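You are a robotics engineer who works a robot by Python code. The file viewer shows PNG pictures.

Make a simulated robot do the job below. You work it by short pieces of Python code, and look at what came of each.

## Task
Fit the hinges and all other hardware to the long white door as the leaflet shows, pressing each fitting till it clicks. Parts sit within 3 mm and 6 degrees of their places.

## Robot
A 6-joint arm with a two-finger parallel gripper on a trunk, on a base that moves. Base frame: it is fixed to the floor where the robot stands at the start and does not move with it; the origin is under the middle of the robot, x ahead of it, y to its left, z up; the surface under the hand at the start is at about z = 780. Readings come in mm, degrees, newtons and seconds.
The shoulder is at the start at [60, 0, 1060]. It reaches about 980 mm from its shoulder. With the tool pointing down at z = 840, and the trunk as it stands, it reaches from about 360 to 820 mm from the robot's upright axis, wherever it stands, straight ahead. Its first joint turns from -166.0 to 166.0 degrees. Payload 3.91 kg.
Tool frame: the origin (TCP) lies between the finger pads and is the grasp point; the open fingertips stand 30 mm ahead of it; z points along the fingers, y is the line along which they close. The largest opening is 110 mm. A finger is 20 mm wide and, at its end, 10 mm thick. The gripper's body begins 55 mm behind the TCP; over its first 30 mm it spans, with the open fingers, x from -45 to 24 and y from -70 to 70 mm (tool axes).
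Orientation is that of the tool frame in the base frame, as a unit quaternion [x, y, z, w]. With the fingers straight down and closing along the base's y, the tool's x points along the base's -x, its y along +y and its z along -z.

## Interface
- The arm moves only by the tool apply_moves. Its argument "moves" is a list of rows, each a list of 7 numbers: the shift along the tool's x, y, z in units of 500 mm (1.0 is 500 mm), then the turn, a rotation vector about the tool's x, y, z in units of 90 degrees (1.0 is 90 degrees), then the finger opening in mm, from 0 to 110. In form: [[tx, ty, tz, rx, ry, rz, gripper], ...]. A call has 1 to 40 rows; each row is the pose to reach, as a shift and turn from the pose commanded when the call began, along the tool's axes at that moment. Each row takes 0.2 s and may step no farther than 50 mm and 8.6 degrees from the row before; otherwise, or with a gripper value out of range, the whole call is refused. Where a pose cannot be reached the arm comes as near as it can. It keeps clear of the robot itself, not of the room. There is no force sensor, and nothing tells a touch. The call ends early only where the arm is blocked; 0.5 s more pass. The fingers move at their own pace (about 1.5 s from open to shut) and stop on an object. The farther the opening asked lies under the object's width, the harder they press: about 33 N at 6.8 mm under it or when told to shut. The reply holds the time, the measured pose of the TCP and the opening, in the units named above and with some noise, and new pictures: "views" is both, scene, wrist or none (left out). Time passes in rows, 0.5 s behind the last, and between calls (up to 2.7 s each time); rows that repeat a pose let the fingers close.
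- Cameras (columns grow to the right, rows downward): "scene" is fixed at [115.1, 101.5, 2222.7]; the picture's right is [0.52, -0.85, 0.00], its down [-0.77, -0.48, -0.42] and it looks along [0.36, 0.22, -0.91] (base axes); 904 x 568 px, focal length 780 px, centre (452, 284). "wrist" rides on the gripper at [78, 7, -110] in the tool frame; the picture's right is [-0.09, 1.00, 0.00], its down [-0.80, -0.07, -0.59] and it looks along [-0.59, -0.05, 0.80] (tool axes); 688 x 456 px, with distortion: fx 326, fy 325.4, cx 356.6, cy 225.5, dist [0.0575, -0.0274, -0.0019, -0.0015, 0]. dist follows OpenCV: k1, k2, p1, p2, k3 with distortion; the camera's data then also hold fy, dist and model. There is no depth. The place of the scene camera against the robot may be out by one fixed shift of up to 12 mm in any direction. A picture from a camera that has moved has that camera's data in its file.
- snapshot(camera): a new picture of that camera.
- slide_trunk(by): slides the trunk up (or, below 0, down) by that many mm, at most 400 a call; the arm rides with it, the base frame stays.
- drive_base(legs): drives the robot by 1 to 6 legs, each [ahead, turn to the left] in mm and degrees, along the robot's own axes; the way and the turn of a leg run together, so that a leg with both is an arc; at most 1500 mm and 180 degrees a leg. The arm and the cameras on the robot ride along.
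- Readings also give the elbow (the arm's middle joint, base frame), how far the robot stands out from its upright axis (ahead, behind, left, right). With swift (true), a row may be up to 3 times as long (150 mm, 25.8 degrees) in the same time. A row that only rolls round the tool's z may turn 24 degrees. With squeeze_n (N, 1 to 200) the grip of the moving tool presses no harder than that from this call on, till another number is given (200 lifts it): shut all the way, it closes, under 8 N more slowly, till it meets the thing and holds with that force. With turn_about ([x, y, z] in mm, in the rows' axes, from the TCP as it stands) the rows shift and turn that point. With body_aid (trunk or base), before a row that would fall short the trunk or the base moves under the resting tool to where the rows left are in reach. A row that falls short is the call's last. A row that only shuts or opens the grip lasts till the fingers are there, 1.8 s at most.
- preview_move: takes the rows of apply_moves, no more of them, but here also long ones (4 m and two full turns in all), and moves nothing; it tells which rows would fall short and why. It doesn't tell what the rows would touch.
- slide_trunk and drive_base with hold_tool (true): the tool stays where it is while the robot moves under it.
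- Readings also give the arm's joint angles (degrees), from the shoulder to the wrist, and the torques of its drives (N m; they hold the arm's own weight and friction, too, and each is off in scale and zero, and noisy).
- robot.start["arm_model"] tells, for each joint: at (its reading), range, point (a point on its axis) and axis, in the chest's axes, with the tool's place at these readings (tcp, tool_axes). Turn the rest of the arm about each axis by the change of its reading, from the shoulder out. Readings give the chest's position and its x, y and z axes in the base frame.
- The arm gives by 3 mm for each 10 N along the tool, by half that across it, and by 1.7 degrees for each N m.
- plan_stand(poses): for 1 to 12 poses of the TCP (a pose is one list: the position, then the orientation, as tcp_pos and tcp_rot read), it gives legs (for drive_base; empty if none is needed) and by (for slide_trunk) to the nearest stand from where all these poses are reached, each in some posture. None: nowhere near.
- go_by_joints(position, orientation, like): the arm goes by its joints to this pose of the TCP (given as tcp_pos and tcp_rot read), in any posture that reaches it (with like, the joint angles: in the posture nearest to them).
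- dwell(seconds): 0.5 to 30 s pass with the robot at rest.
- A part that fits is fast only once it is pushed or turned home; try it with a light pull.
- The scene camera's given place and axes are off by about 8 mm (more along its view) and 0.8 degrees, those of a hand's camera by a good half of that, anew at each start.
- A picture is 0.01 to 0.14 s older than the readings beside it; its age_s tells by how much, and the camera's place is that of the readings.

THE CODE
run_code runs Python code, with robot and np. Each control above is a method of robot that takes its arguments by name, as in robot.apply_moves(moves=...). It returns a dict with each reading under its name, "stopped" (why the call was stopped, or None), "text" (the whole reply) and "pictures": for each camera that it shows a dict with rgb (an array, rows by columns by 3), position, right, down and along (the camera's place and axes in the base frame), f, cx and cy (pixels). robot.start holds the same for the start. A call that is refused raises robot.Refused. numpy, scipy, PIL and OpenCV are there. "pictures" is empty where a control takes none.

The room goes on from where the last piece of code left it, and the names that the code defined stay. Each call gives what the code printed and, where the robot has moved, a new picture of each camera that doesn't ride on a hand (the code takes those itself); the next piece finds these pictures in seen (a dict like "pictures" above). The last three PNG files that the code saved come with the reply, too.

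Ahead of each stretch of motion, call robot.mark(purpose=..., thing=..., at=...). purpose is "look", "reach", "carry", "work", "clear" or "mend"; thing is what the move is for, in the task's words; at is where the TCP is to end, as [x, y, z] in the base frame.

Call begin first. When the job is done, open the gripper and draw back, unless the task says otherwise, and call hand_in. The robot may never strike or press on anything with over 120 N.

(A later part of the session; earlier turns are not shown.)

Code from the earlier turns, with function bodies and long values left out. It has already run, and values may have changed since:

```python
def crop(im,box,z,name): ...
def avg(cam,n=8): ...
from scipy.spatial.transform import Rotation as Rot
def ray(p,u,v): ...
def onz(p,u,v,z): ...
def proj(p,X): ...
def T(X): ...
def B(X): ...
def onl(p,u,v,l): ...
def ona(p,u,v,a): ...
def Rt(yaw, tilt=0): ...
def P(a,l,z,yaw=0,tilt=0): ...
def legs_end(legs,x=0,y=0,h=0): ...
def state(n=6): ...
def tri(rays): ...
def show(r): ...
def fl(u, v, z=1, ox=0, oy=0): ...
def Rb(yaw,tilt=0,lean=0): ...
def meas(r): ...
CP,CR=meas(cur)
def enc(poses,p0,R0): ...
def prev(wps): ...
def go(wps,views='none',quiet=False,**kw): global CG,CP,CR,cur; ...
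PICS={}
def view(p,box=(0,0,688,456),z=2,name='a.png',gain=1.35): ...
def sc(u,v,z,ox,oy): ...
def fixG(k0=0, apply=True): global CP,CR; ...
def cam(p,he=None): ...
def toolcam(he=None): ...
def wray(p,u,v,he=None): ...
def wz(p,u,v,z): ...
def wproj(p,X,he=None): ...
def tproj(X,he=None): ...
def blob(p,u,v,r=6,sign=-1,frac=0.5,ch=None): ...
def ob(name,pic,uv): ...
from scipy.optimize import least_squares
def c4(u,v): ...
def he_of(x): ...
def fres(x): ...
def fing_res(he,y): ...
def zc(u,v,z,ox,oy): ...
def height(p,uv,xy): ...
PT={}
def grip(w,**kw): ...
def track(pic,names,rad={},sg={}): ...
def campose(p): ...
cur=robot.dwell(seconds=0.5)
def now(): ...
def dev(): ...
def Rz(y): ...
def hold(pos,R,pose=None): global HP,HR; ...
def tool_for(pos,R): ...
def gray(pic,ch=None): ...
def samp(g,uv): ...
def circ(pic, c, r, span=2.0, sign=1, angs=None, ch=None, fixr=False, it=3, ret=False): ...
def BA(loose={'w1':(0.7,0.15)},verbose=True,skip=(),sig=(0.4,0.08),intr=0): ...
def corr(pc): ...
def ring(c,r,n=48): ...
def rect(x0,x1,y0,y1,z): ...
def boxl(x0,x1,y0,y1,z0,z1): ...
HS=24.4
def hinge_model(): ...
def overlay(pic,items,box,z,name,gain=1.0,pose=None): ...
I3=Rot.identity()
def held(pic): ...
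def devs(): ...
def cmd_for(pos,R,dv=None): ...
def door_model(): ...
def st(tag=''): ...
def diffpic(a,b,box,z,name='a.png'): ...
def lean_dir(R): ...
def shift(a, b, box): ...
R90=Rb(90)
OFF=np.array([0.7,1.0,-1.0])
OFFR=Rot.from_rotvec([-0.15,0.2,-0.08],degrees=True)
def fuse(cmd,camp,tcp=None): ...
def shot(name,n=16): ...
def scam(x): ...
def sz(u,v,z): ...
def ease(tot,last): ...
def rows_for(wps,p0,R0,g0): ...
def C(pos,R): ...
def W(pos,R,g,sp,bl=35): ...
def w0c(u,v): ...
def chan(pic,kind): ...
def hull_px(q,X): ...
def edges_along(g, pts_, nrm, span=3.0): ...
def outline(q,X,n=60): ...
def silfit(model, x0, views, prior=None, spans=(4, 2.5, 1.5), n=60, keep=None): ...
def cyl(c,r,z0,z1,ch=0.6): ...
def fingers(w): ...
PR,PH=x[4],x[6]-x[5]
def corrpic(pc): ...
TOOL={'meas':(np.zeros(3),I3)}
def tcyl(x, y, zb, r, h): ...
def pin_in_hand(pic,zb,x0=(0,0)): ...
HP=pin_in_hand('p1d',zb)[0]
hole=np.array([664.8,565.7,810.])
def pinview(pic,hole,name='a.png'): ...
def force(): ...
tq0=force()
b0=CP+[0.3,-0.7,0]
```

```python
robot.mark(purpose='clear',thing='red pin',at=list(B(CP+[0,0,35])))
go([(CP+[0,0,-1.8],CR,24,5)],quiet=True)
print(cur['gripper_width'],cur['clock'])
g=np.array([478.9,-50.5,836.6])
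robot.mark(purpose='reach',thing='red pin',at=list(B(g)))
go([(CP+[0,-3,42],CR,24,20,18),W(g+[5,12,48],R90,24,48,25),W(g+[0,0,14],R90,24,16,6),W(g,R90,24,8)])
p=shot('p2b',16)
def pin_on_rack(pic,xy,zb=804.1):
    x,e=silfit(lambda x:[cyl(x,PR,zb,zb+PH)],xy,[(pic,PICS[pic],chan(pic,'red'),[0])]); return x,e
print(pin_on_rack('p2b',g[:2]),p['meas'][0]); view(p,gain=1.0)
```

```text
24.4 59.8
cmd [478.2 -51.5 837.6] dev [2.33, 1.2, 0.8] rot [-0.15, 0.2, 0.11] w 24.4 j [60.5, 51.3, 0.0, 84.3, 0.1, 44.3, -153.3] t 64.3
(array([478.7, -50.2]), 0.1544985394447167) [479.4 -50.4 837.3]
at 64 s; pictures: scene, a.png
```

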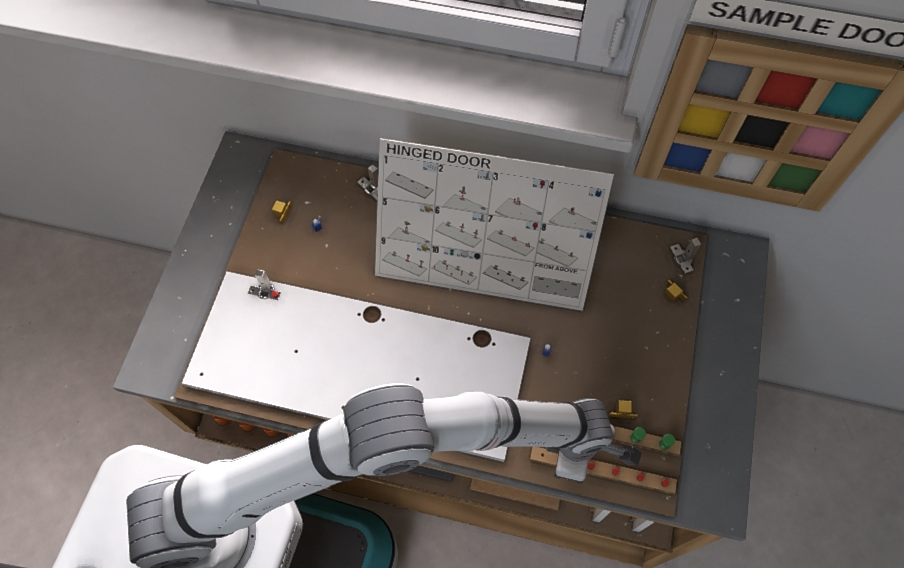

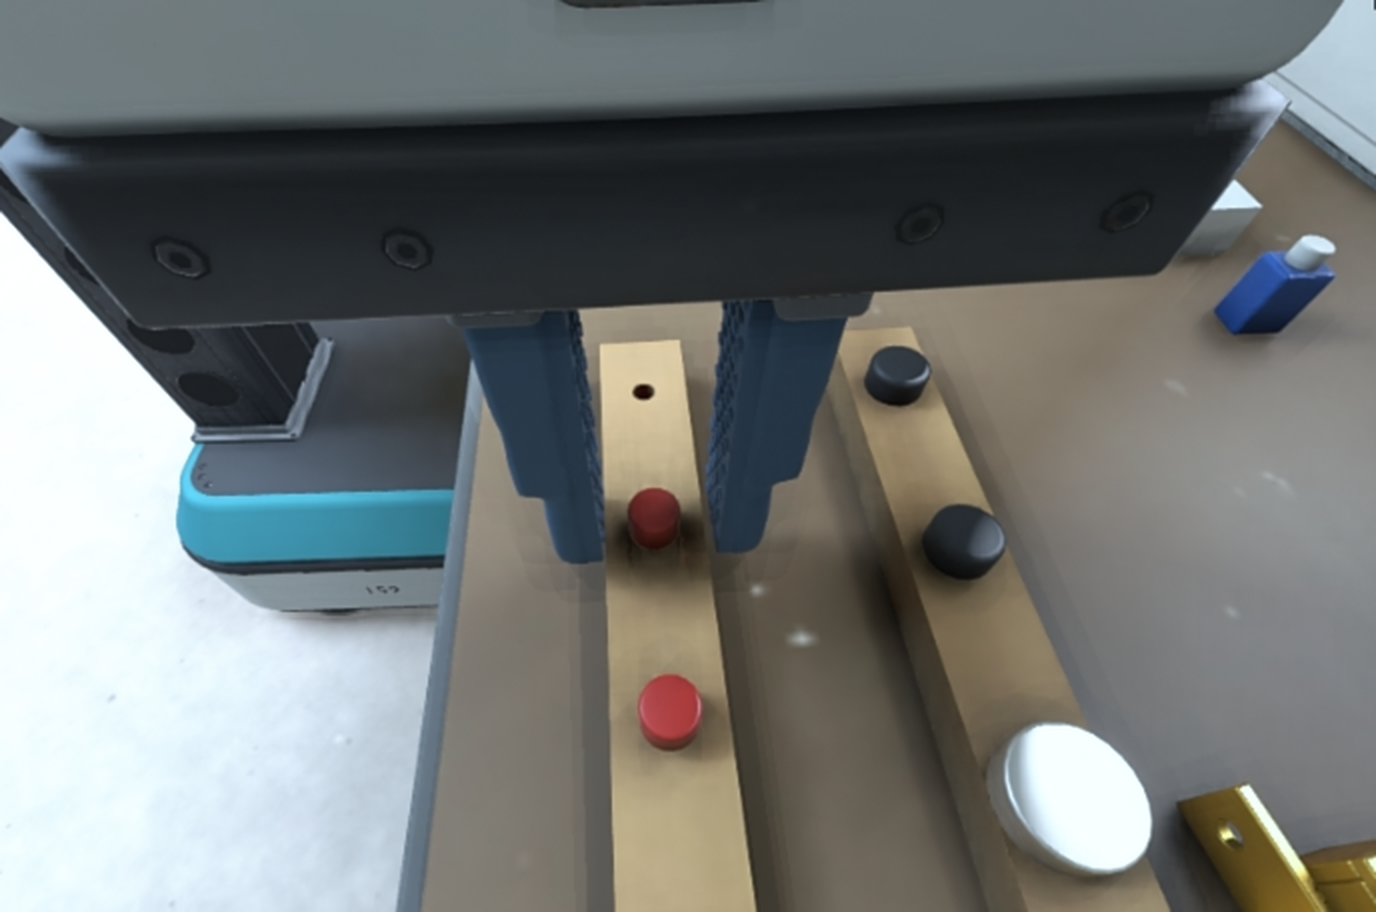

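```python
def localize(pic,names=None,sig=(0.5,0.08),extra=(),verbose=True,tol=4):
    # refine a picture's pose from known specks and holes
    p=PICS[pic]; p.setdefault('prior',p['meas']); t,R=p['prior']; q={'meas':(t,R)}; data=list(extra); used=[]
    for k in names or []:
        uv=wproj(q,PT[k])[0]
        if not(8<uv[0]<680 and 150<uv[1]<448): continue
        dist=np.linalg.norm(PT[k]-cam(q)['position']); r=int(np.clip(RAD.get(k,4)*326/dist,4,14))
        try: b=blob(pic,*uv,r,1 if k.startswith('sp') else -1)
        except Exception: continue
        if np.linalg.norm(b-uv)<tol: data.append((PT[k],b)); used.append(k)
    def res(d):
        qq={'meas':(t+d[:3],Rot.from_rotvec(d[3:],degrees=True)*R)}
        return np.concatenate([(wproj(qq,X)[0]-uv)/0.35 for X,uv in data]+[d[:3]/sig[0],d[3:]/sig[1]])
    s=least_squares(res,np.zeros(6),loss='soft_l1',f_scale=1.5); d=s.x
    p['meas']=(t+d[:3],Rot.from_rotvec(d[3:],degrees=True)*R)
    if verbose: print(pic,'loc',np.round(d,2).tolist(),used,'res',np.round(np.linalg.norm(s.fun[:-6].reshape(-1,2),axis=1)*.35,1).tolist(),'tcp',np.round(p['meas'][0],2).tolist())
RAD={'sp17':6,'sp15':8,'sp19':7,'sp3':10,'h1':7,'h2':7,'h3':7,'h4':7,'h5':7}
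grip(0); shot('p2c',16); localize('p2c',['sp16','sp17','sp19','sp20'])
zb=PICS['p2c']['meas'][0][2]-804.1; print(zb,pin_in_hand('p2c',zb))
hole=np.array([664.8,615.0,810.])
robot.mark(purpose='carry',thing='red pin',at=list(B(hole+[0,0,33])))
wps=[(CP+[0,0,36],CR,0,12,12),W((652,560,915),R90,0,48,30),W((663,617,912),R90,0,25,12),W(hole+[0,0,54],R90,0,18)]
go(wps)
p=shot('p2d',24); view(p,(200,150,500,350),4,gain=1.1)
```

```text
cmd [478.2 -51.5 837.6] dev [2.45, 1.26, 0.6] rot [-0.15, 0.2, 0.11] w 10.1 j [60.5, 51.3, 0.0, 84.3, 0.1, 44.3, -153.3] t 65.1
p2c loc [0.37, -0.28, -0.28, -0.02, 0.03, 0.01] ['sp16', 'sp17', 'sp19', 'sp20'] res [0.1, 0.1, 0.4, 0.3] tcp [479.81, -50.67, 837.01]
32.910813780696685 (array([-0. ,  0.1, 32.9]), 0.09598031296519194)
cmd [664.1 614.  865. ] dev [1.95, 0.83, 0.4] rot [-0.15, 0.2, 0.11] w 10.0 j [-16.0, 34.4, 0.0, 114.7, -0.1, 30.8, -76.6] t 70.1
at 70 s; pictures: scene, a.png
```

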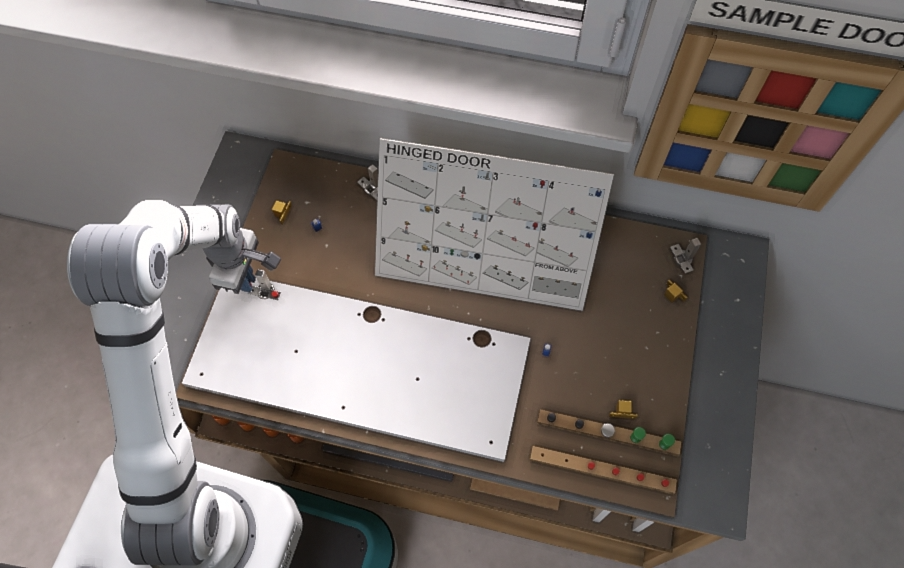

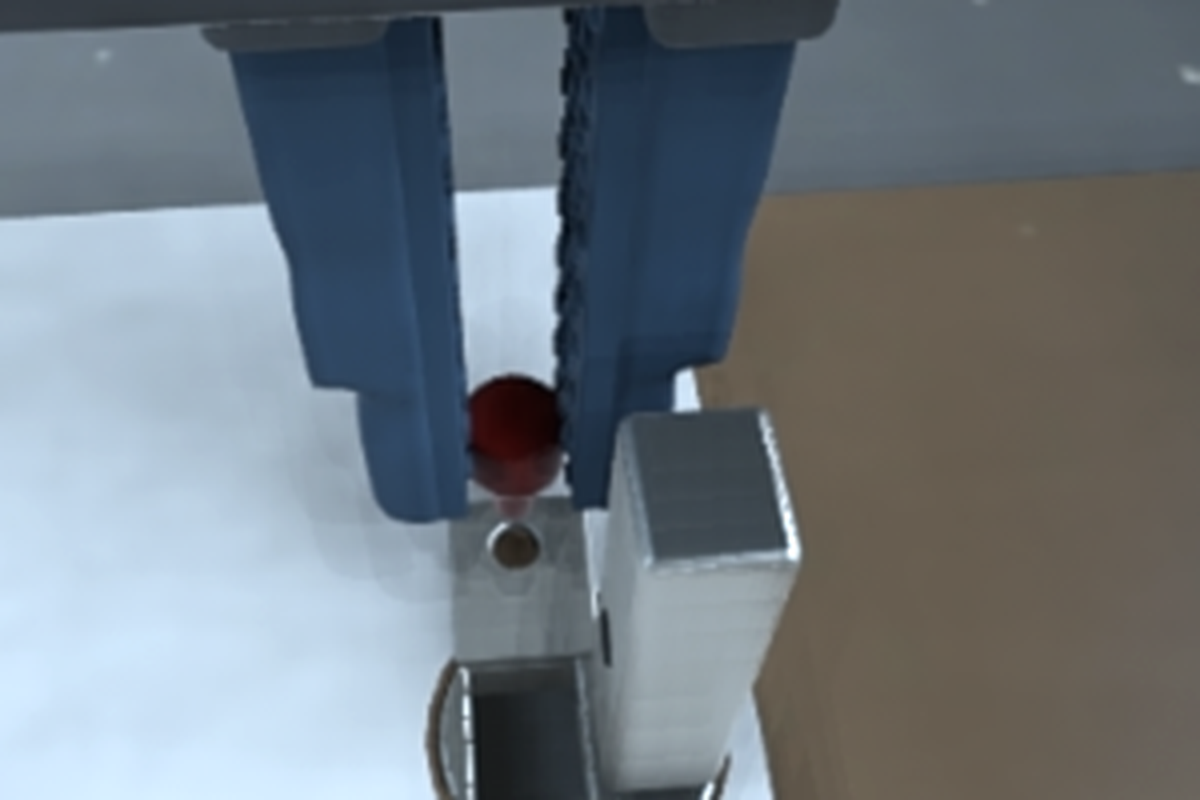

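```python
localize('p2d',['h3','sp13','sp14','sp9','sp12','sp10','sp15'])
def pin_offset(pic,hole,zb):
    global HP
    HP,e=pin_in_hand(pic,zb); t,R=PICS[pic]['meas']; pb=t+R.apply(HP)
    c,r,e2=circ(pic,[hole[0],hole[1],hole[2]-1],3.05,1.5,angs=np.arange(150,391,6))
    print('in hand',np.round(HP,2).tolist(),round(e,2),'pin',np.round(pb,2).tolist(),'hole',np.round(c,2).tolist(),round(r,2),round(e2,2))
    h=np.array([c[0],c[1],hole[2]]); pinview(pic,h); return h-pb
d=pin_offset('p2d',hole,zb); print(d)
```

```text
p2d loc [-0.26, 0.24, 0.42, 0.01, 0.05, 0.01] ['sp13', 'sp14', 'sp9', 'sp10'] res [0.2, 0.2, 0.1, 0.2] tcp [664.79, 615.24, 864.74]
in hand [0.24, 0.24, 32.91] 0.29 pin [664.56, 614.99, 831.83] hole [664.69, 614.25, 809.0] 3.11 0.04
pin bottom [664.56, 614.99, 831.83]
[  0.1  -0.7 -21.8]
at 70 s; pictures: a.png
```

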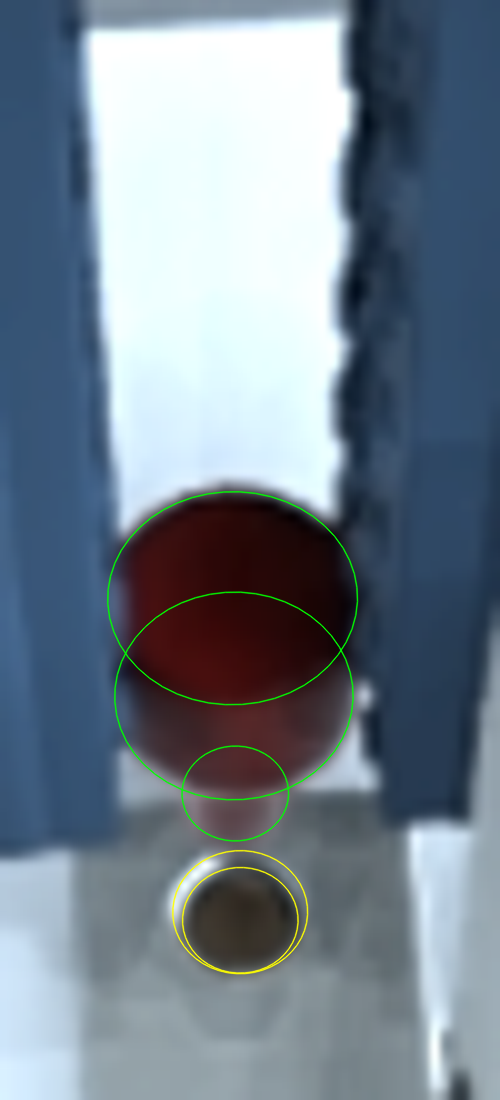

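```python
def press(d,thing,tag,free=6.0,over=7.5,pull=2.0,sp=4.5,box=(300,170,360,320),do_pull=True,g=0):
    # d: way from the part's present place to its seat
    global SEAT
    tq0=force(); b=CP+[d[0],d[1],0]; SEAT=b+[0,0,d[2]]; dn=lean_dir(CR)
    robot.mark(purpose='work',thing=thing,at=list(B(SEAT+OFF)))
    go([(b+[0,0,-free*0.6],CR,g,sp,1),(SEAT,CR,g,sp,1),(SEAT+dn*over,CR,g,3.5)],quiet=True)
    p=shot(tag+'_press',12); give=(p['camp'][0][2]+p['tcp'][2])/2-CP[2]-OFF[2]
    print('press: give',round(give,1),'of',over,'torque',force()-tq0,'w',cur['gripper_width'],'lat',np.round((p['camp'][0]+p['tcp'])/2-CP-OFF,1)[:2])
    if give>over+2.0 or not do_pull:
        view(p,box,6); return False
    go([(SEAT+[0,0,pull],CR,g,5)],quiet=True)
    p=shot(tag+'_pull',12); give=(p['camp'][0][2]+p['tcp'][2])/2-CP[2]-OFF[2]
    print('pull: give',round(give,1),'of',-pull,'torque',force()-tq0,'t',cur['clock'])
    diffpic(tag+'_press',tag+'_pull',box,7); return True
press(np.array([0.1,-0.6,-21.6]),'red pin','p2')
print(shift('p2_press','p2_pull',(300,330,350,400)),shift('p2_press','p2_pull',(580,200,680,280)))
```

```text
press: give 8.5 of 7.5 torque [7.3 2.7] w 10.0 lat [0.9 0.1]
pull: give -0.9 of -2.0 torque [-1.7 -0.4] t 73.3
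[ 0.1 -0.1] [ 0.5 -0.7]
at 73 s; pictures: scene, a.png
```

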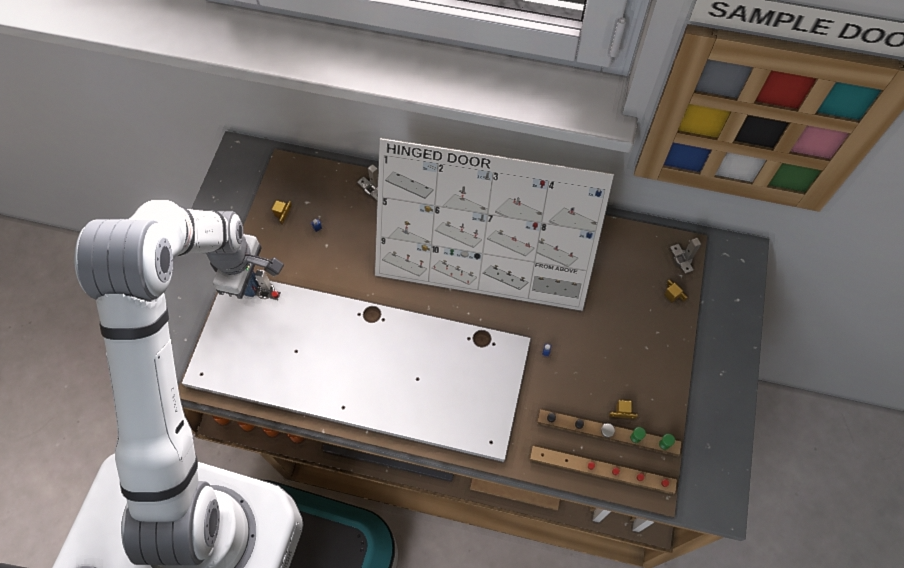

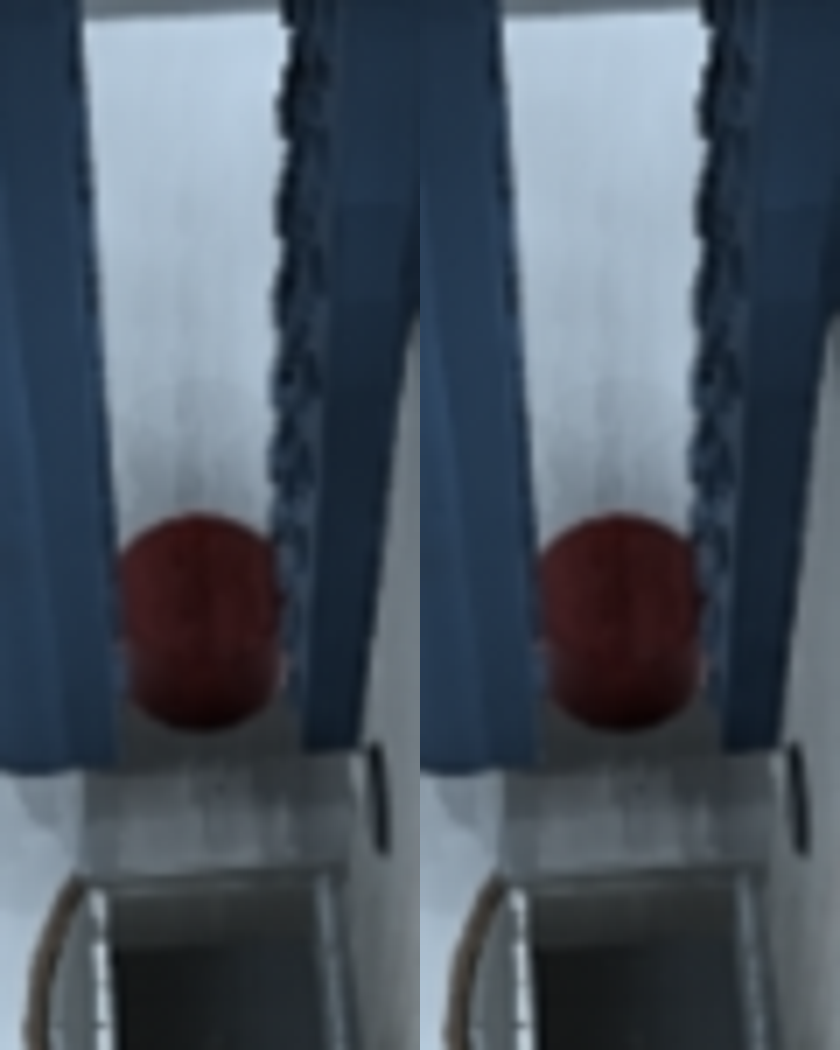

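```python
for k in ('cA13','w1','p1a','w0','cA1','p1d','cA10'): corrpic(k)
view('cA13',(595,340,675,400),12,'a.png',1.3); view('p2c',(595,108,675,178),12,'b.png',1.3); view('p2d',(520,160,688,456),4,'c.png',1.3)
```

```text
at 73 s; pictures: a.png, b.png, c.png
```

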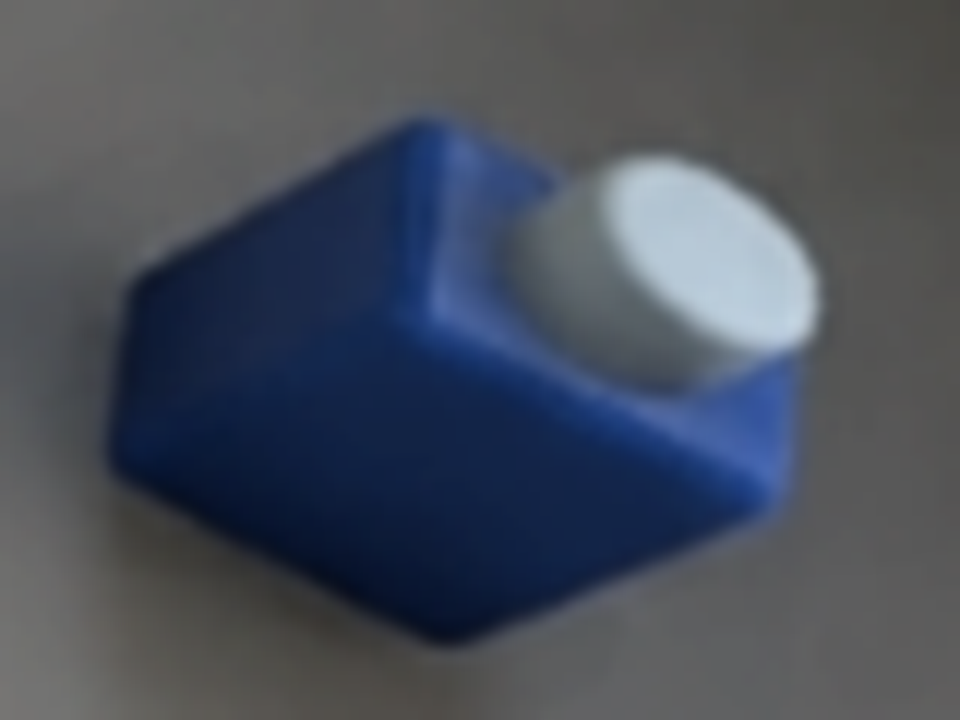

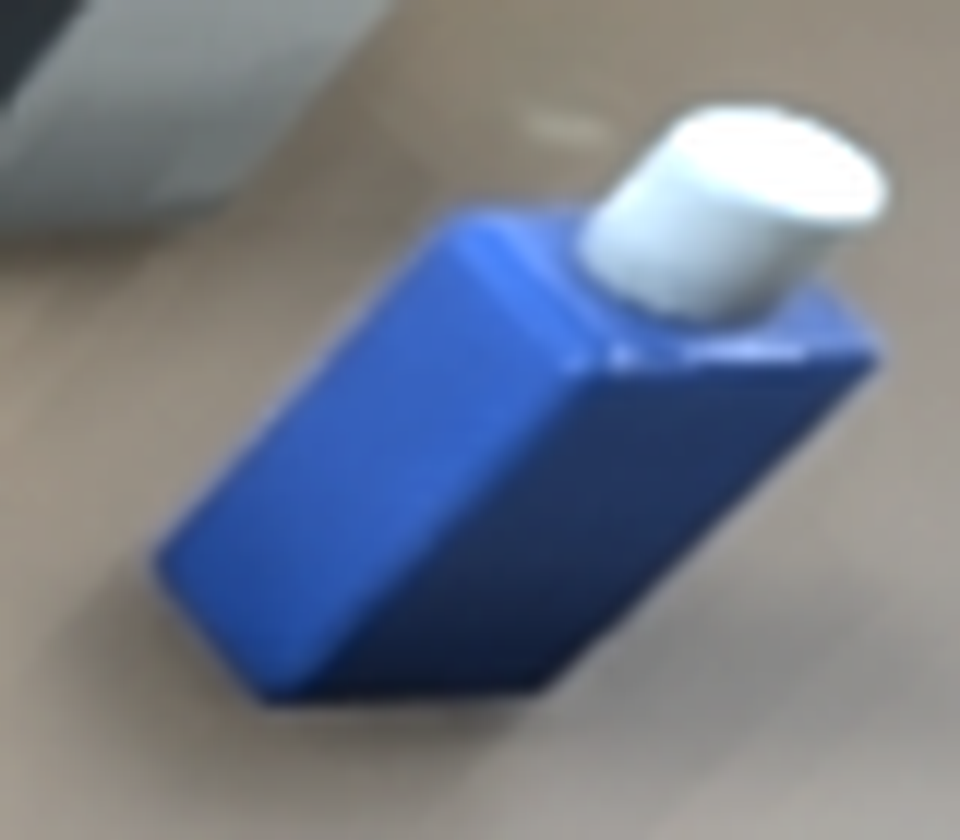

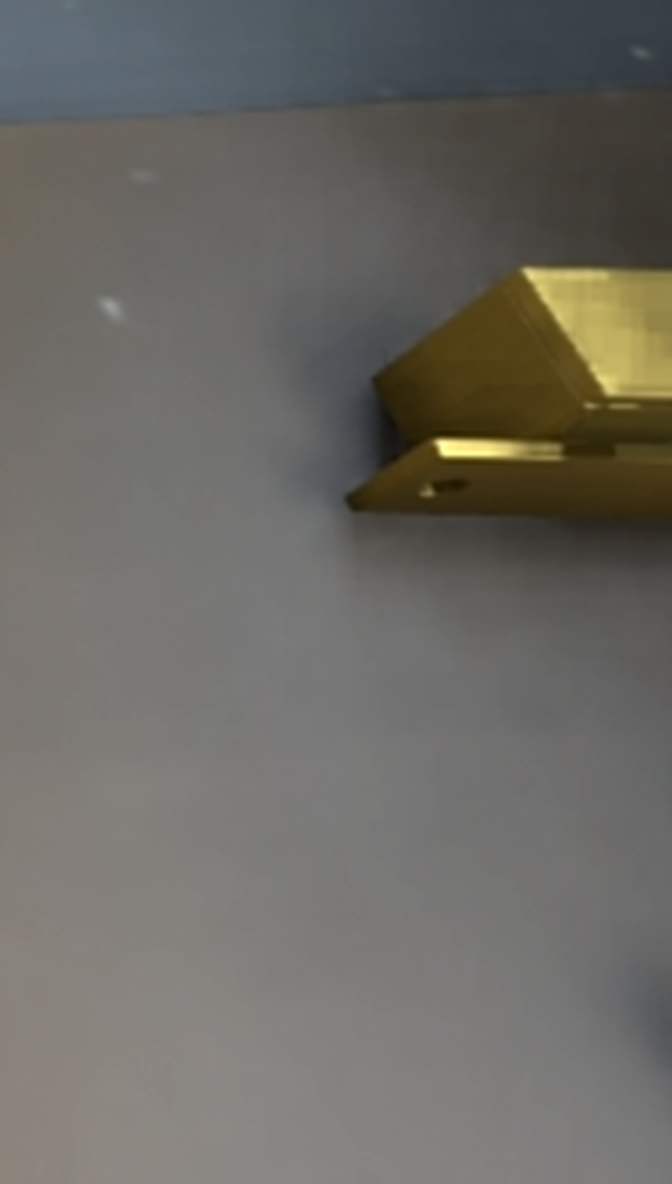

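```python
ZM=788.8
def boxp(c,yaw,sx,sy,z0,z1,ch=0.5):
    P_=[]
    for z,e in ((z0,ch),(z0+ch,0),(z1-ch,0),(z1,ch)):
        for i in (-1,1):
            for j in (-1,1):
                P_+=[[i*(sx/2-e),j*(sy/2-e-ch),z],[i*(sx/2-e-ch),j*(sy/2-e),z]]
    return Rz(yaw).apply(np.array(P_))+[c[0],c[1],0]
a_=[wz('cA13_',*zc(u,v,12,595,340),ZM) for u,v in ((130,285),(105,465),(450,650))]; print(a_,np.linalg.norm(a_[0]-a_[1]),np.linalg.norm(a_[2]-a_[1]),height('cA13_',zc(420,320,12,595,340),a_[1]))
b_=[wz('p2c',*zc(u,v,12,595,108),ZM) for u,v in ((152,568),(268,708),(545,695))]; print(b_,np.linalg.norm(b_[0]-b_[1]),np.linalg.norm(b_[2]-b_[1]),height('p2c',zc(610,360,12,595,108),b_[1]))
def ang(v): return np.degrees(np.arctan2(v[1],v[0]))
print(ang(a_[0]-a_[1]),ang(b_[2]-b_[1]))
ca=(a_[0]+a_[2])/2; cb=(b_[0]+b_[2])/2
def notcap(pic,P_,N,cs):
    # leave out the outline where the white cap stands
    q=PICS[pic]; m=np.ones(len(P_),bool)
    for c in cs:
        _,eq=hull_px(q,cyl(c,6,ZM+24,ZM+36)); m&=(P_@eq[:,:2].T+eq[:,2]).max(1)>1
    return m
mod=lambda x:[boxp(x[0:2],x[2],x[6],x[7],ZM,x[8]),boxp(x[3:5],x[5],x[6],x[7],ZM,x[8])]
x,e=silfit(mod,[*ca[:2],ang(a_[0]-a_[1]),*cb[:2],ang(b_[2]-b_[1]),12.5,15.5,815],[(k,PICS[k],chan(k,'blue'),i) for k,i in (('cA13_',[0]),('w1_',[0,1]),('p2c',[1]),('p1a_',[1]),('w0_',[1]))],keep=lambda pic,P_,N:notcap(pic,P_,N,[ca,cb]))
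print(np.round(x,2).tolist(),e); BLUE=x
for k,c,uv in (('cA13_',x[:2],zc(712,255,12,595,340)),('p2c',x[3:5],zc(780,165,12,595,108))): print(height(k,uv,c))
```

```text
[array([836.5, 546.6, 788.8]), array([829.6, 538. , 788.8]), array([841.1, 528.3, 788.8])] 11.017854719463328 15.086986479572788 [829.8 537.4 812.3]
[array([673. ,  28.5, 788.8]), array([672.8,  17.2, 788.8]), array([688. ,  17. , 788.8])] 11.28312930308091 15.23136175502947 [673.   16.9 812.3]
51.142681689204174 -0.6673468600271447
[838.87, 537.67, 62.4, 679.07, 22.13, 1.65, 13.72, 13.07, 812.92] 0.286080284567106
[839.  537.4 819. ]
[679.1  22.  819.6]
at 73 s; pictures: none, as the robot has not moved
```

```python
x,e=silfit(mod,[*ca[:2],51,*cb[:2],89.3,11.2,15.2,812.3],[(k,PICS[k],chan(k,'blue'),i) for k,i in (('cA13_',[0]),('w1_',[0,1]),('p2c',[1]),('p1a_',[1]),('w0_',[1]))],keep=lambda pic,P_,N:notcap(pic,P_,N,[ca,cb]))
print(np.round(x,2).tolist(),e); BLUE=x
H1=np.array([664.7,590.1,810.])
overlay('p2d',[(hinge_model(),H1,I3,(255,0,0)),([ring([0,-HS,0],PR),ring([0,-HS,PH],PR)],H1,I3,(0,255,0))],(290,240,420,420),7,'a.png',gain=1.3);
```

```text
[838.71, 537.48, 50.31, 679.16, 22.15, 85.03, 11.47, 15.09, 812.93] 0.29660675976937945
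at 73 s; pictures: a.png
```

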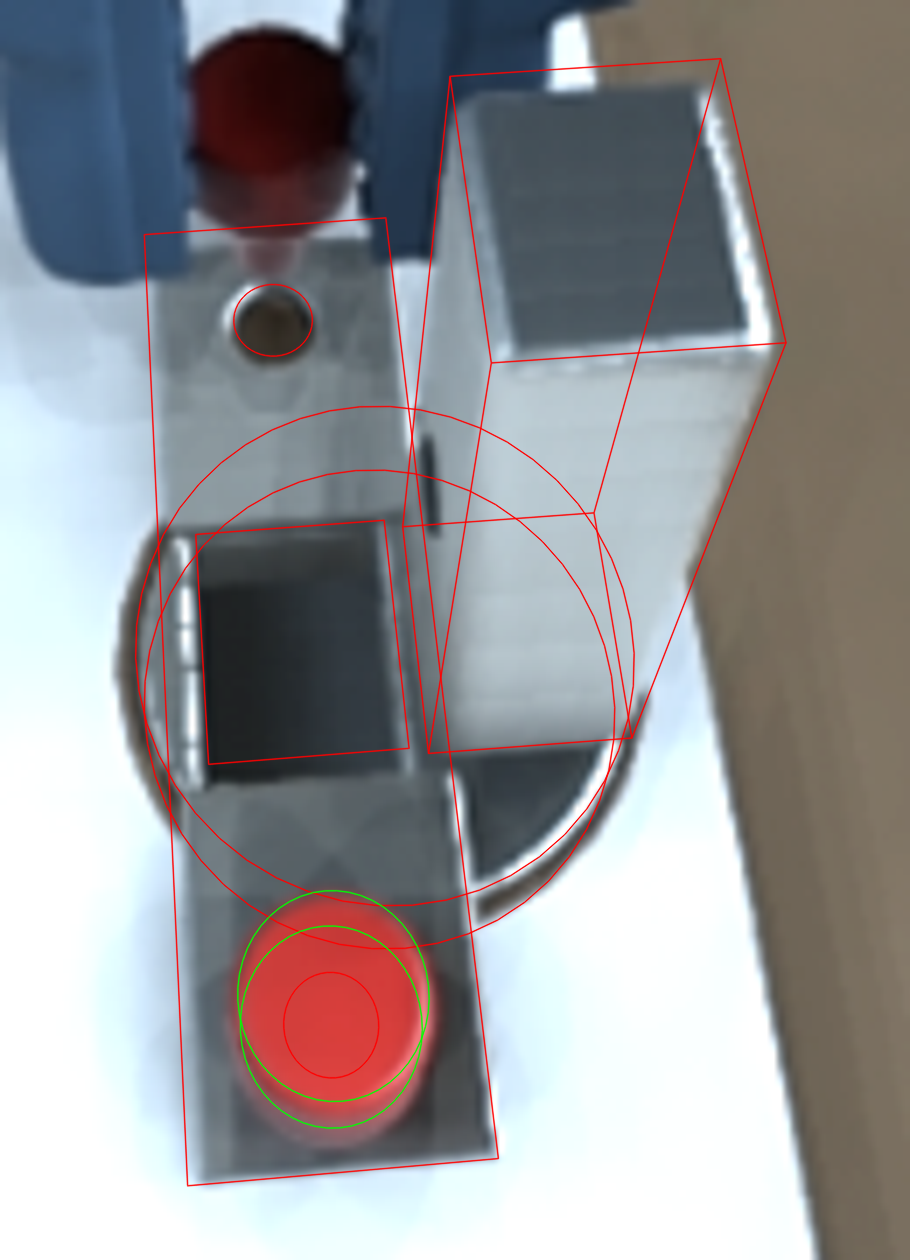

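```python
print(height('p2d',zc(260,583,7,290,240),[663.5,589.6+8.3]), height('p2d',zc(260,535,7,290,240),[663.5,589.6+8.3]))
hp,hR=held('cA3') if False else (None,None)
for k,(u,v,u2,v2,z_,ox,oy,zt) in {'cA4':(215,783,215,708,6,265,180,810),'p1g':(640-480,345,640-480,250,8,300,180,810)}.items():
    pp={'meas':PICS[k]['camp']}; top=wz(pp,*zc(u2,v2,z_,ox,oy),zt); print(k,top,height(pp,zc(u,v,z_,ox,oy),top))
c=[wz('p2c',*zc(u,v,12,595,108),819.6) for u,v in ((675,135),(888,195),(745,103),(830,222))]; print(c,np.linalg.norm(c[0]-c[1]))
def capfit(pic,c): 
    return circ(pic,[c[0],c[1],819.6],4.3,1.5,sign=-1)
print(capfit('p2c',BLUE[3:5]),capfit('cA13_',BLUE[:2]))
# finger profile: outer face of the left finger
w=PICS['p2d']['w']
for u,v in ((415,520),(385,508),(368,470),(358,392),(313,385),(288,265),(232,55)):
    o,d=wray(TOOL,*zc(u,v,4,200,150)); X=o+d*(9.5-o[0])/d[0]; print(np.round(X-[0,w/2,0],1),end=' ')
```

```text
[662.4 597.9 799.7] [662.5 597.9 809.3]
cA4 [665.1 596.8 810. ] [664.4 596.8 800.8]
p1g [662.2 597.9 810. ] [662.  597.9 799.3]
[array([675.6,  24.7, 819.6]), array([682.8,  19.4, 819.6]), array([680.6,  26.9, 819.6]), array([678.6,  17.6, 819.6])] 8.956878439506083
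(array([679.3,  22.2, 819.6]), np.float64(4.291747934462244), 0.06332600530393995) (array([838.5, 537.4, 819.6]), np.float64(4.150817267987522), 0.08541467926237314)
[ 9.5  7.1 29.6] [ 9.5 10.2 26.2] [ 9.5 11.2 17.5] [ 9.5 10.8  2.3] [ 9.5 14.9  0.6] [  9.5  14.6 -17.9] [  9.5  15.  -41.4]
at 73 s; pictures: none, as the robot has not moved
```

```python
robot.mark(purpose='clear',thing='red pin',at=list(B(CP+[0,0,65])))
grip(24,quiet=True)
def blue_grasp(c,yaw,z=837.4): return np.array([c[0],c[1],z])-Rz(yaw).apply([4.5,0,0]),Rb(yaw)
g,Rg=blue_grasp(BLUE[:2],BLUE[2])
robot.mark(purpose='reach',thing='blue damper',at=list(B(g)))
wps=[(CP+[-2,2,75],CR,24,22,14),W(g+[-25,10,72],Rg,32,40,25),W(g+[0,0,30],Rg,32,20)]
go(wps)
p=shot('b1a',24); localize('b1a',['sp1','sp2','sp3','sp4','sp5','sp6','sp15','sp8']); view(p,gain=1.0)
def blue_fit(pic,c,yaw,z0=ZM,keep=None,spans=(4,2.5,1.5)):
    return silfit(lambda x:[boxp(x[:2],x[2],11.4,15.1,z0,z0+24)],[c[0],c[1],yaw],[(pic,PICS[pic],chan(pic,'blue'),[0])],keep=keep or (lambda pic,P_,N:notcap(pic,P_,N,[c])),spans=spans)
x,e=blue_fit('b1a',BLUE[:2],BLUE[2]); print(x,e,capfit('b1a',x))
overlay('b1a',[(boxl(-5.7,5.7,-7.55,7.55,0,24),np.array([x[0],x[1],ZM]),Rz(x[2]),(255,0,0))],(290,250,370,340),9,'b.png',gain=1.3);
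```

```text
cmd [835.1 533.  868.4] dev [0.69, -1.17, -2.3] rot [0.04, 0.37, 0.06] w 32.4 j [-5.2, 50.7, 0.0, 79.9, 0.2, 49.5, -48.0] t 77.0
b1a loc [-0.89, -0.19, -0.83, -0.02, 0.06, -0.0] ['sp1', 'sp2', 'sp3', 'sp4', 'sp5', 'sp15', 'sp8'] res [0.1, 0.2, 0.2, 0.2, 0.2, 0.2, 0.3] tcp [835.07, 533.44, 866.25]
[838.3 537.4  50. ] 0.19421090519329207 (array([838.3, 537.3, 819.6]), np.float64(4.335788856144733), 0.05869837863257432)
at 77 s; pictures: scene, a.png, b.png
```

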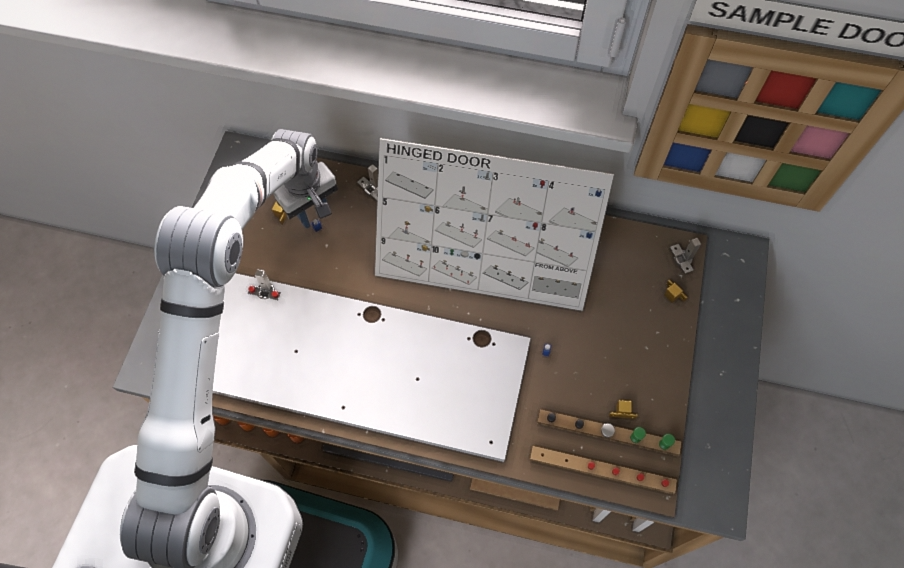

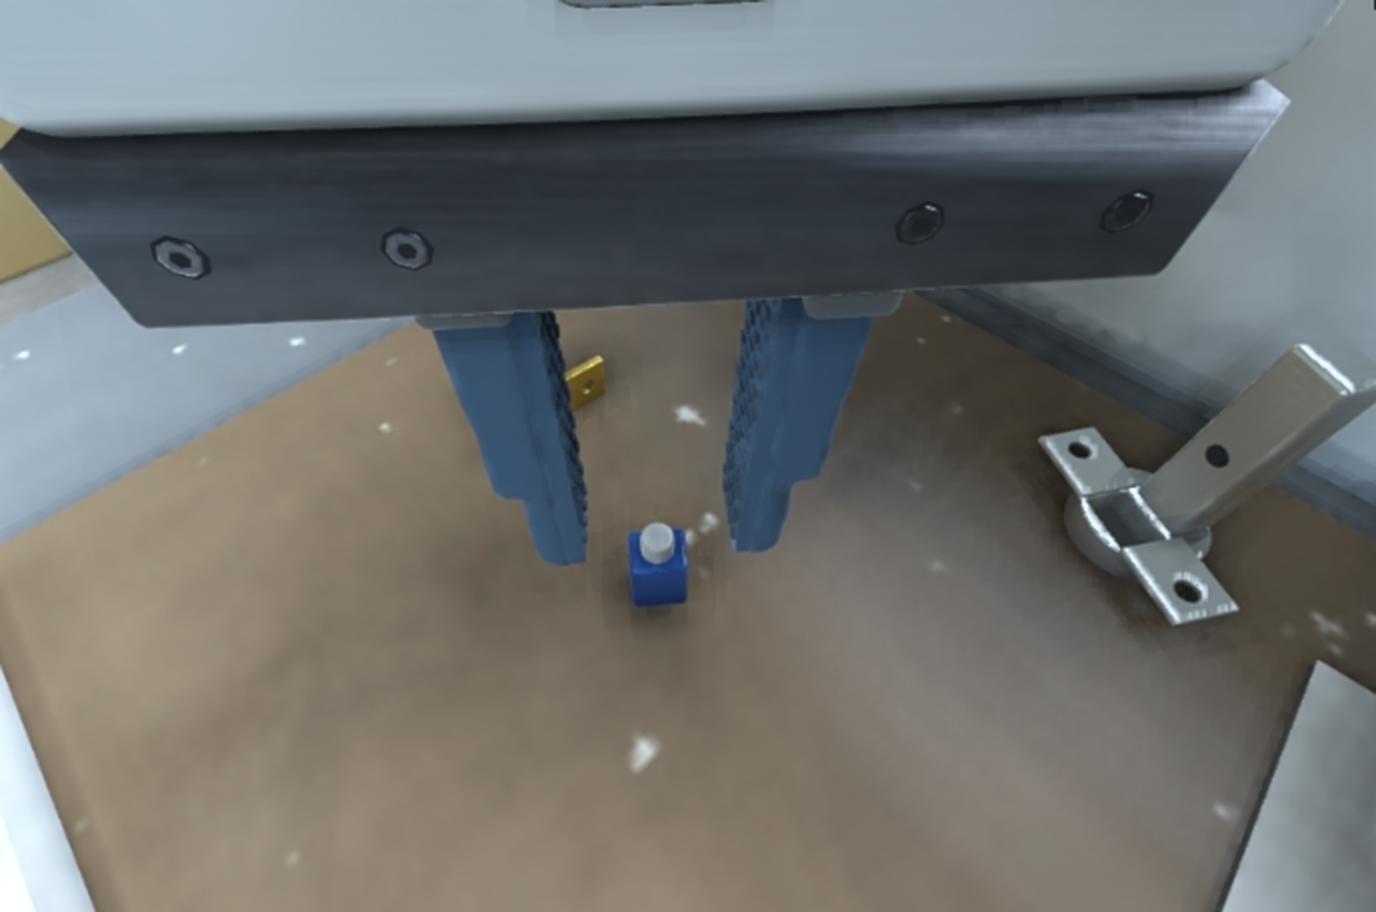

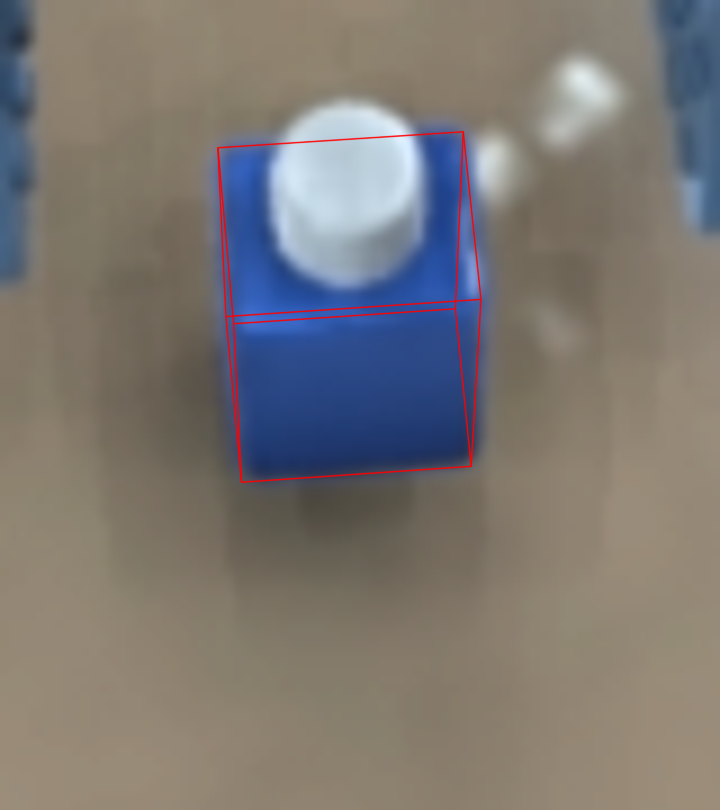

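```python
g,Rg=blue_grasp(x[:2],x[2]); BLUE1=x
go([(CP+g-p['meas'][0],OFFR.inv()*Rg,24,10)],quiet=True)
grip(0); p=shot('b1c',16); localize('b1c',['sp1','sp2','sp3','sp4','sp5','sp6','sp15','sp8'])
print(capfit('b1c',x)); view(p,(280,210,380,330),8,'b.png',1.3)
R0_=Rb(0); H1=np.array([664.7,589.7,810.])
robot.mark(purpose='carry',thing='blue damper',at=list(B(H1+[-4.5,0,38.6])))
go([(CP+[0,0,30],CR,0,16,14),W((770,555,932),Rb(28),0,40,30),W((653,589.7,930),R0_,0,35,14),W(H1+[-7,0,62],R0_,0,18)])
p=shot('b1d',24); view(p,(230,150,430,380),5,gain=1.2)
```

```text
cmd [835.5 533.6 839.6] dev [1.49, 1.81, -0.45] rot [0.02, 0.01, -0.07] w 14.6 j [-5.3, 53.1, 0.0, 80.0, 0.3, 46.7, -47.5] t 79.3
b1c loc [-0.18, 0.22, -0.02, -0.03, -0.01, -0.0] ['sp1', 'sp2', 'sp3', 'sp15', 'sp8'] res [0.6, 0.4, 1.9, 0.3, 0.1] tcp [836.38, 535.13, 838.84]
(array([838.6, 537.5, 819.6]), np.float64(3.945989878169616), 0.1584873922448915)
cmd [657.  588.7 873. ] dev [0.78, 0.95, 0.3] rot [0.11, 0.39, 0.02] w 14.6 j [-13.0, 32.5, 0.0, 116.9, 0.5, 30.6, 9.9] t 82.5
at 83 s; pictures: scene, b.png, a.png
```

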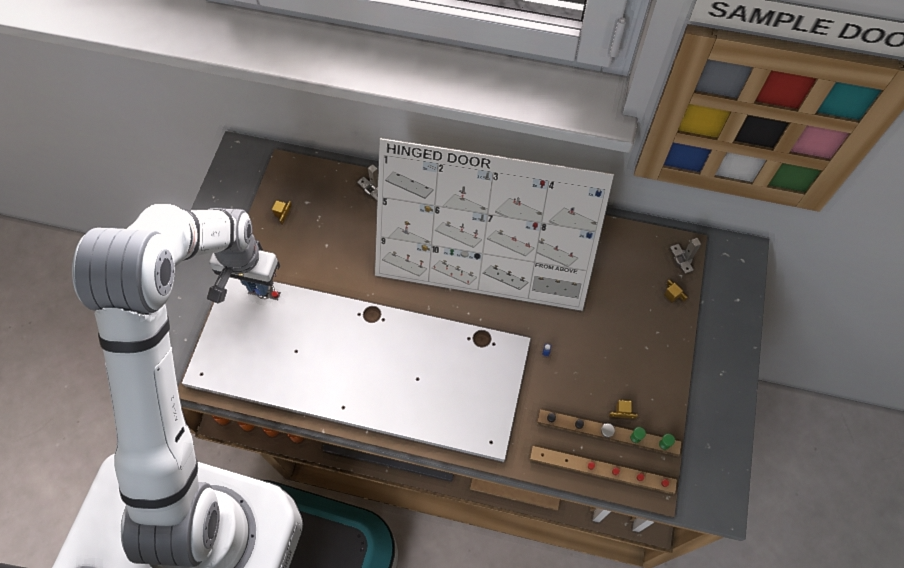

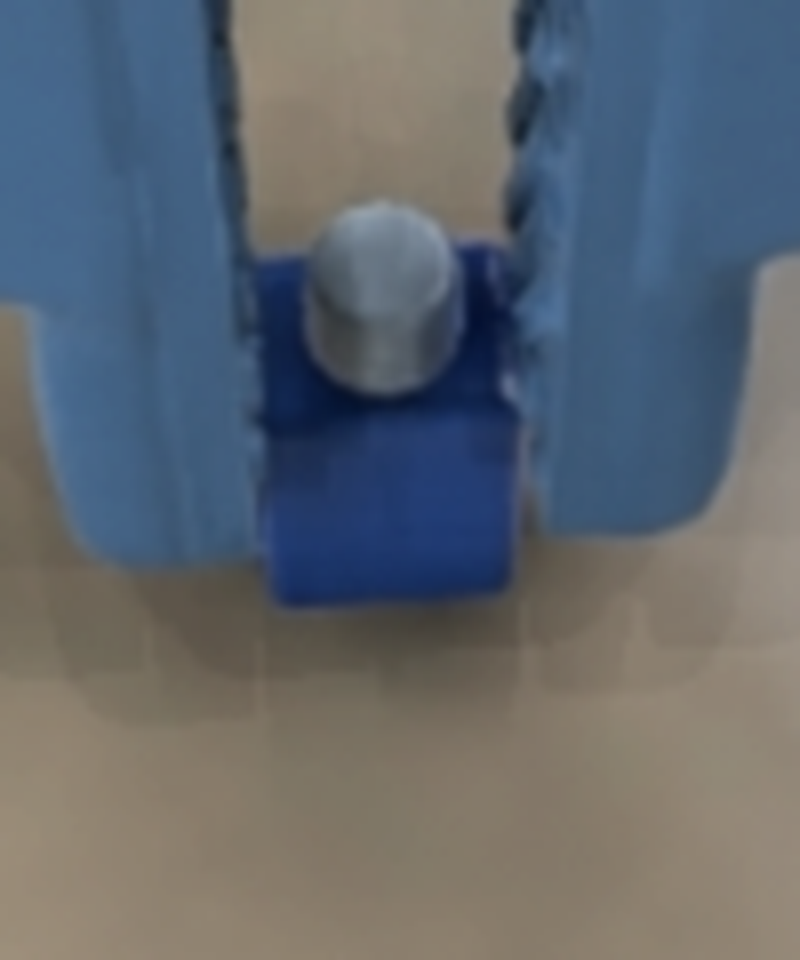

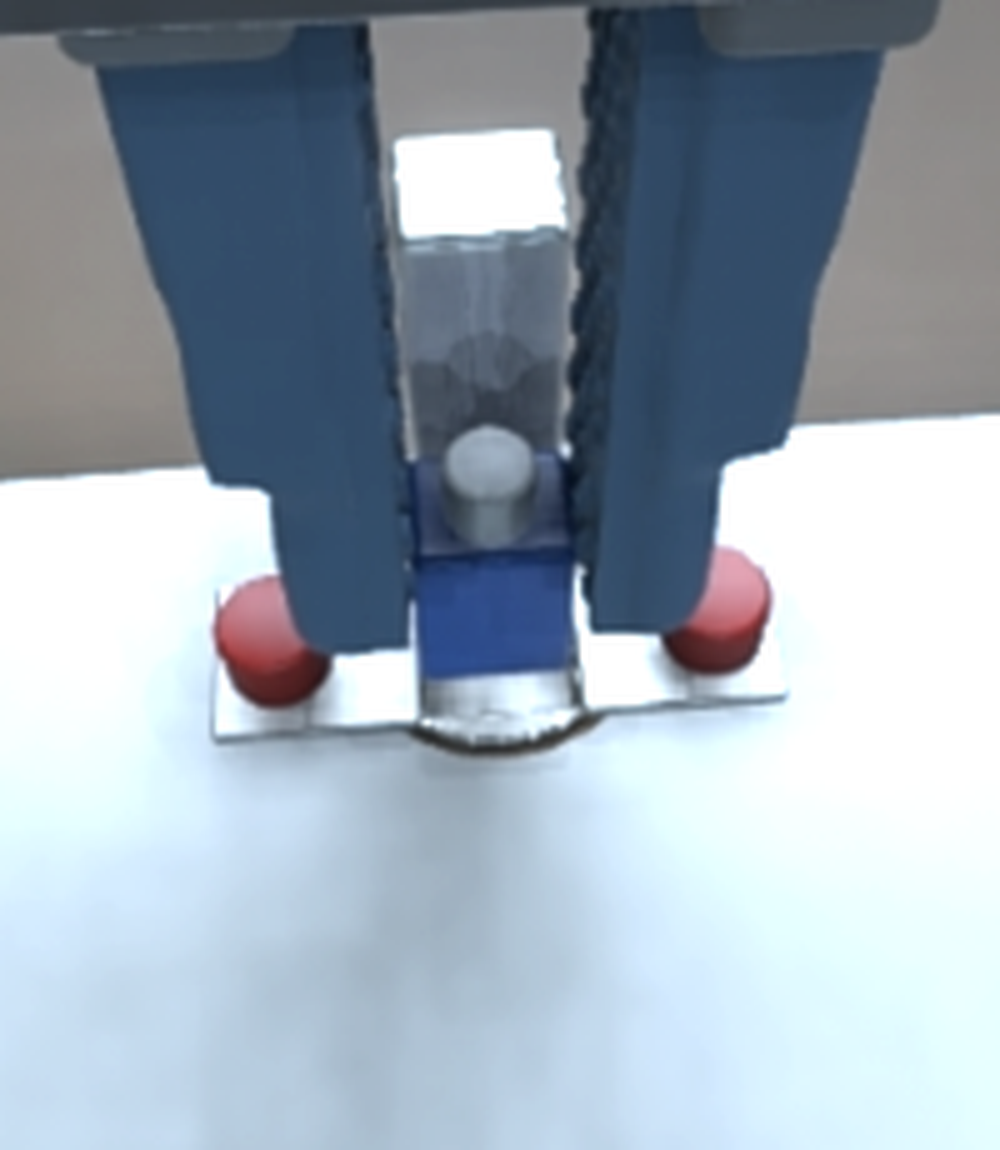

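```python
def finger_mask(pic,P_):
    w=PICS[pic]['w']; m=np.ones(len(P_),bool)
    for s in (-1,1):
        X=np.array([[x,s*(w/2+y),z] for x in (-10.5,10.5) for y in (0,11) for z in (-40,30)],float)
        _,eq=hull_px(TOOL,X); m&=(P_@eq[:,:2].T+eq[:,2]).max(1)>1.5
    return m
def hinge_from_pins(pic,H,yaw=0,hs=24.55):
    mod=lambda x:[cyl(np.array(x[:2])+Rz(x[2]).apply([0,s*hs,0])[:2],x[3],x[4+i],x[4+i]+PH) for i,s in enumerate((1,-1))]
    x,e=silfit(mod,[H[0],H[1],yaw,PR,810,810],[(pic,PICS[pic],chan(pic,'red'),[0,1])],keep=lambda pic,P_,N:finger_mask(pic,P_),prior=lambda x:[(x[4]-810)*1.0,(x[5]-810)*1.0])
    return x,e
def tbox(x,y,zb,sx,sy,h,yaw=0): return boxp([0,0],yaw,sx,sy,0,h)*[1,1,-1]+[x,y,zb]
def blue_in_hand(pic,zb,x0=(-3.5,0)):
    def keep(pic,P_,N):
        _,eq=hull_px(TOOL,tcyl(x0[0],x0[1],zb-23,5.5,9)); return (np.abs(N[:,1])>0.8)&((P_@eq[:,:2].T+eq[:,2]).max(1)>1)&finger_mask(pic,P_)
    y,e=silfit(lambda y:[tbox(y[0],0.1,zb,11.4,15.1,24)],[x0[0]],[(pic,TOOL,chan(pic,'blue'),[0])],keep=keep,n=120); return y,e
print(hinge_from_pins('b1d',H1),PICS['b1d']['meas'][0])
t,R=PICS['b1c']['meas']; HP=R.inv().apply(np.array([838.35,537.4,ZM])-t); print(HP, blue_in_hand('b1c',HP[2]),blue_in_hand('b1d',HP[2]))
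xh,e=hinge_from_pins('b1d',H1); Hs=np.array([xh[0],xh[1],810])
HP=np.array([blue_in_hand('b1d',HP[2])[0][0],0.1,HP[2]]); t,R=PICS['b1d']['meas']; pb=t+R.apply(HP); print(pb)
def hinge_model():
    return [rect(-9.2,9.2,-32.2,32.2,0),ring([0,HS,0],3),ring([0,-HS,0],3),ring([6,0,-1.5],17.5),rect(-6.5,6.5,-8.3,8.3,-1.5),rect(-9.2,9.2,-8.7,8.7,0)]+boxl(8.5,21.5,-7.5,7.5,-1.5,59)
overlay('b1d',[(hinge_model(),Hs,Rz(xh[2]),(255,0,0)),(boxl(-5.7,5.7,-7.55,7.55,0,24),pb,I3,(0,255,0))],(262,170,398,310),8,'a.png',gain=0.9);
```

```text
(array([665. , 589.4,   0.1,   5.8, 809.9, 809.9]), 0.1535615899892031) [657.5 589.7 872.4]
[-2.8  0.  50.1] (array([-2.8]), 0.08077511979412044) (array([-3.]), 0.08776794196402102)
[660.5 590.  822.4]
at 83 s; pictures: a.png
```

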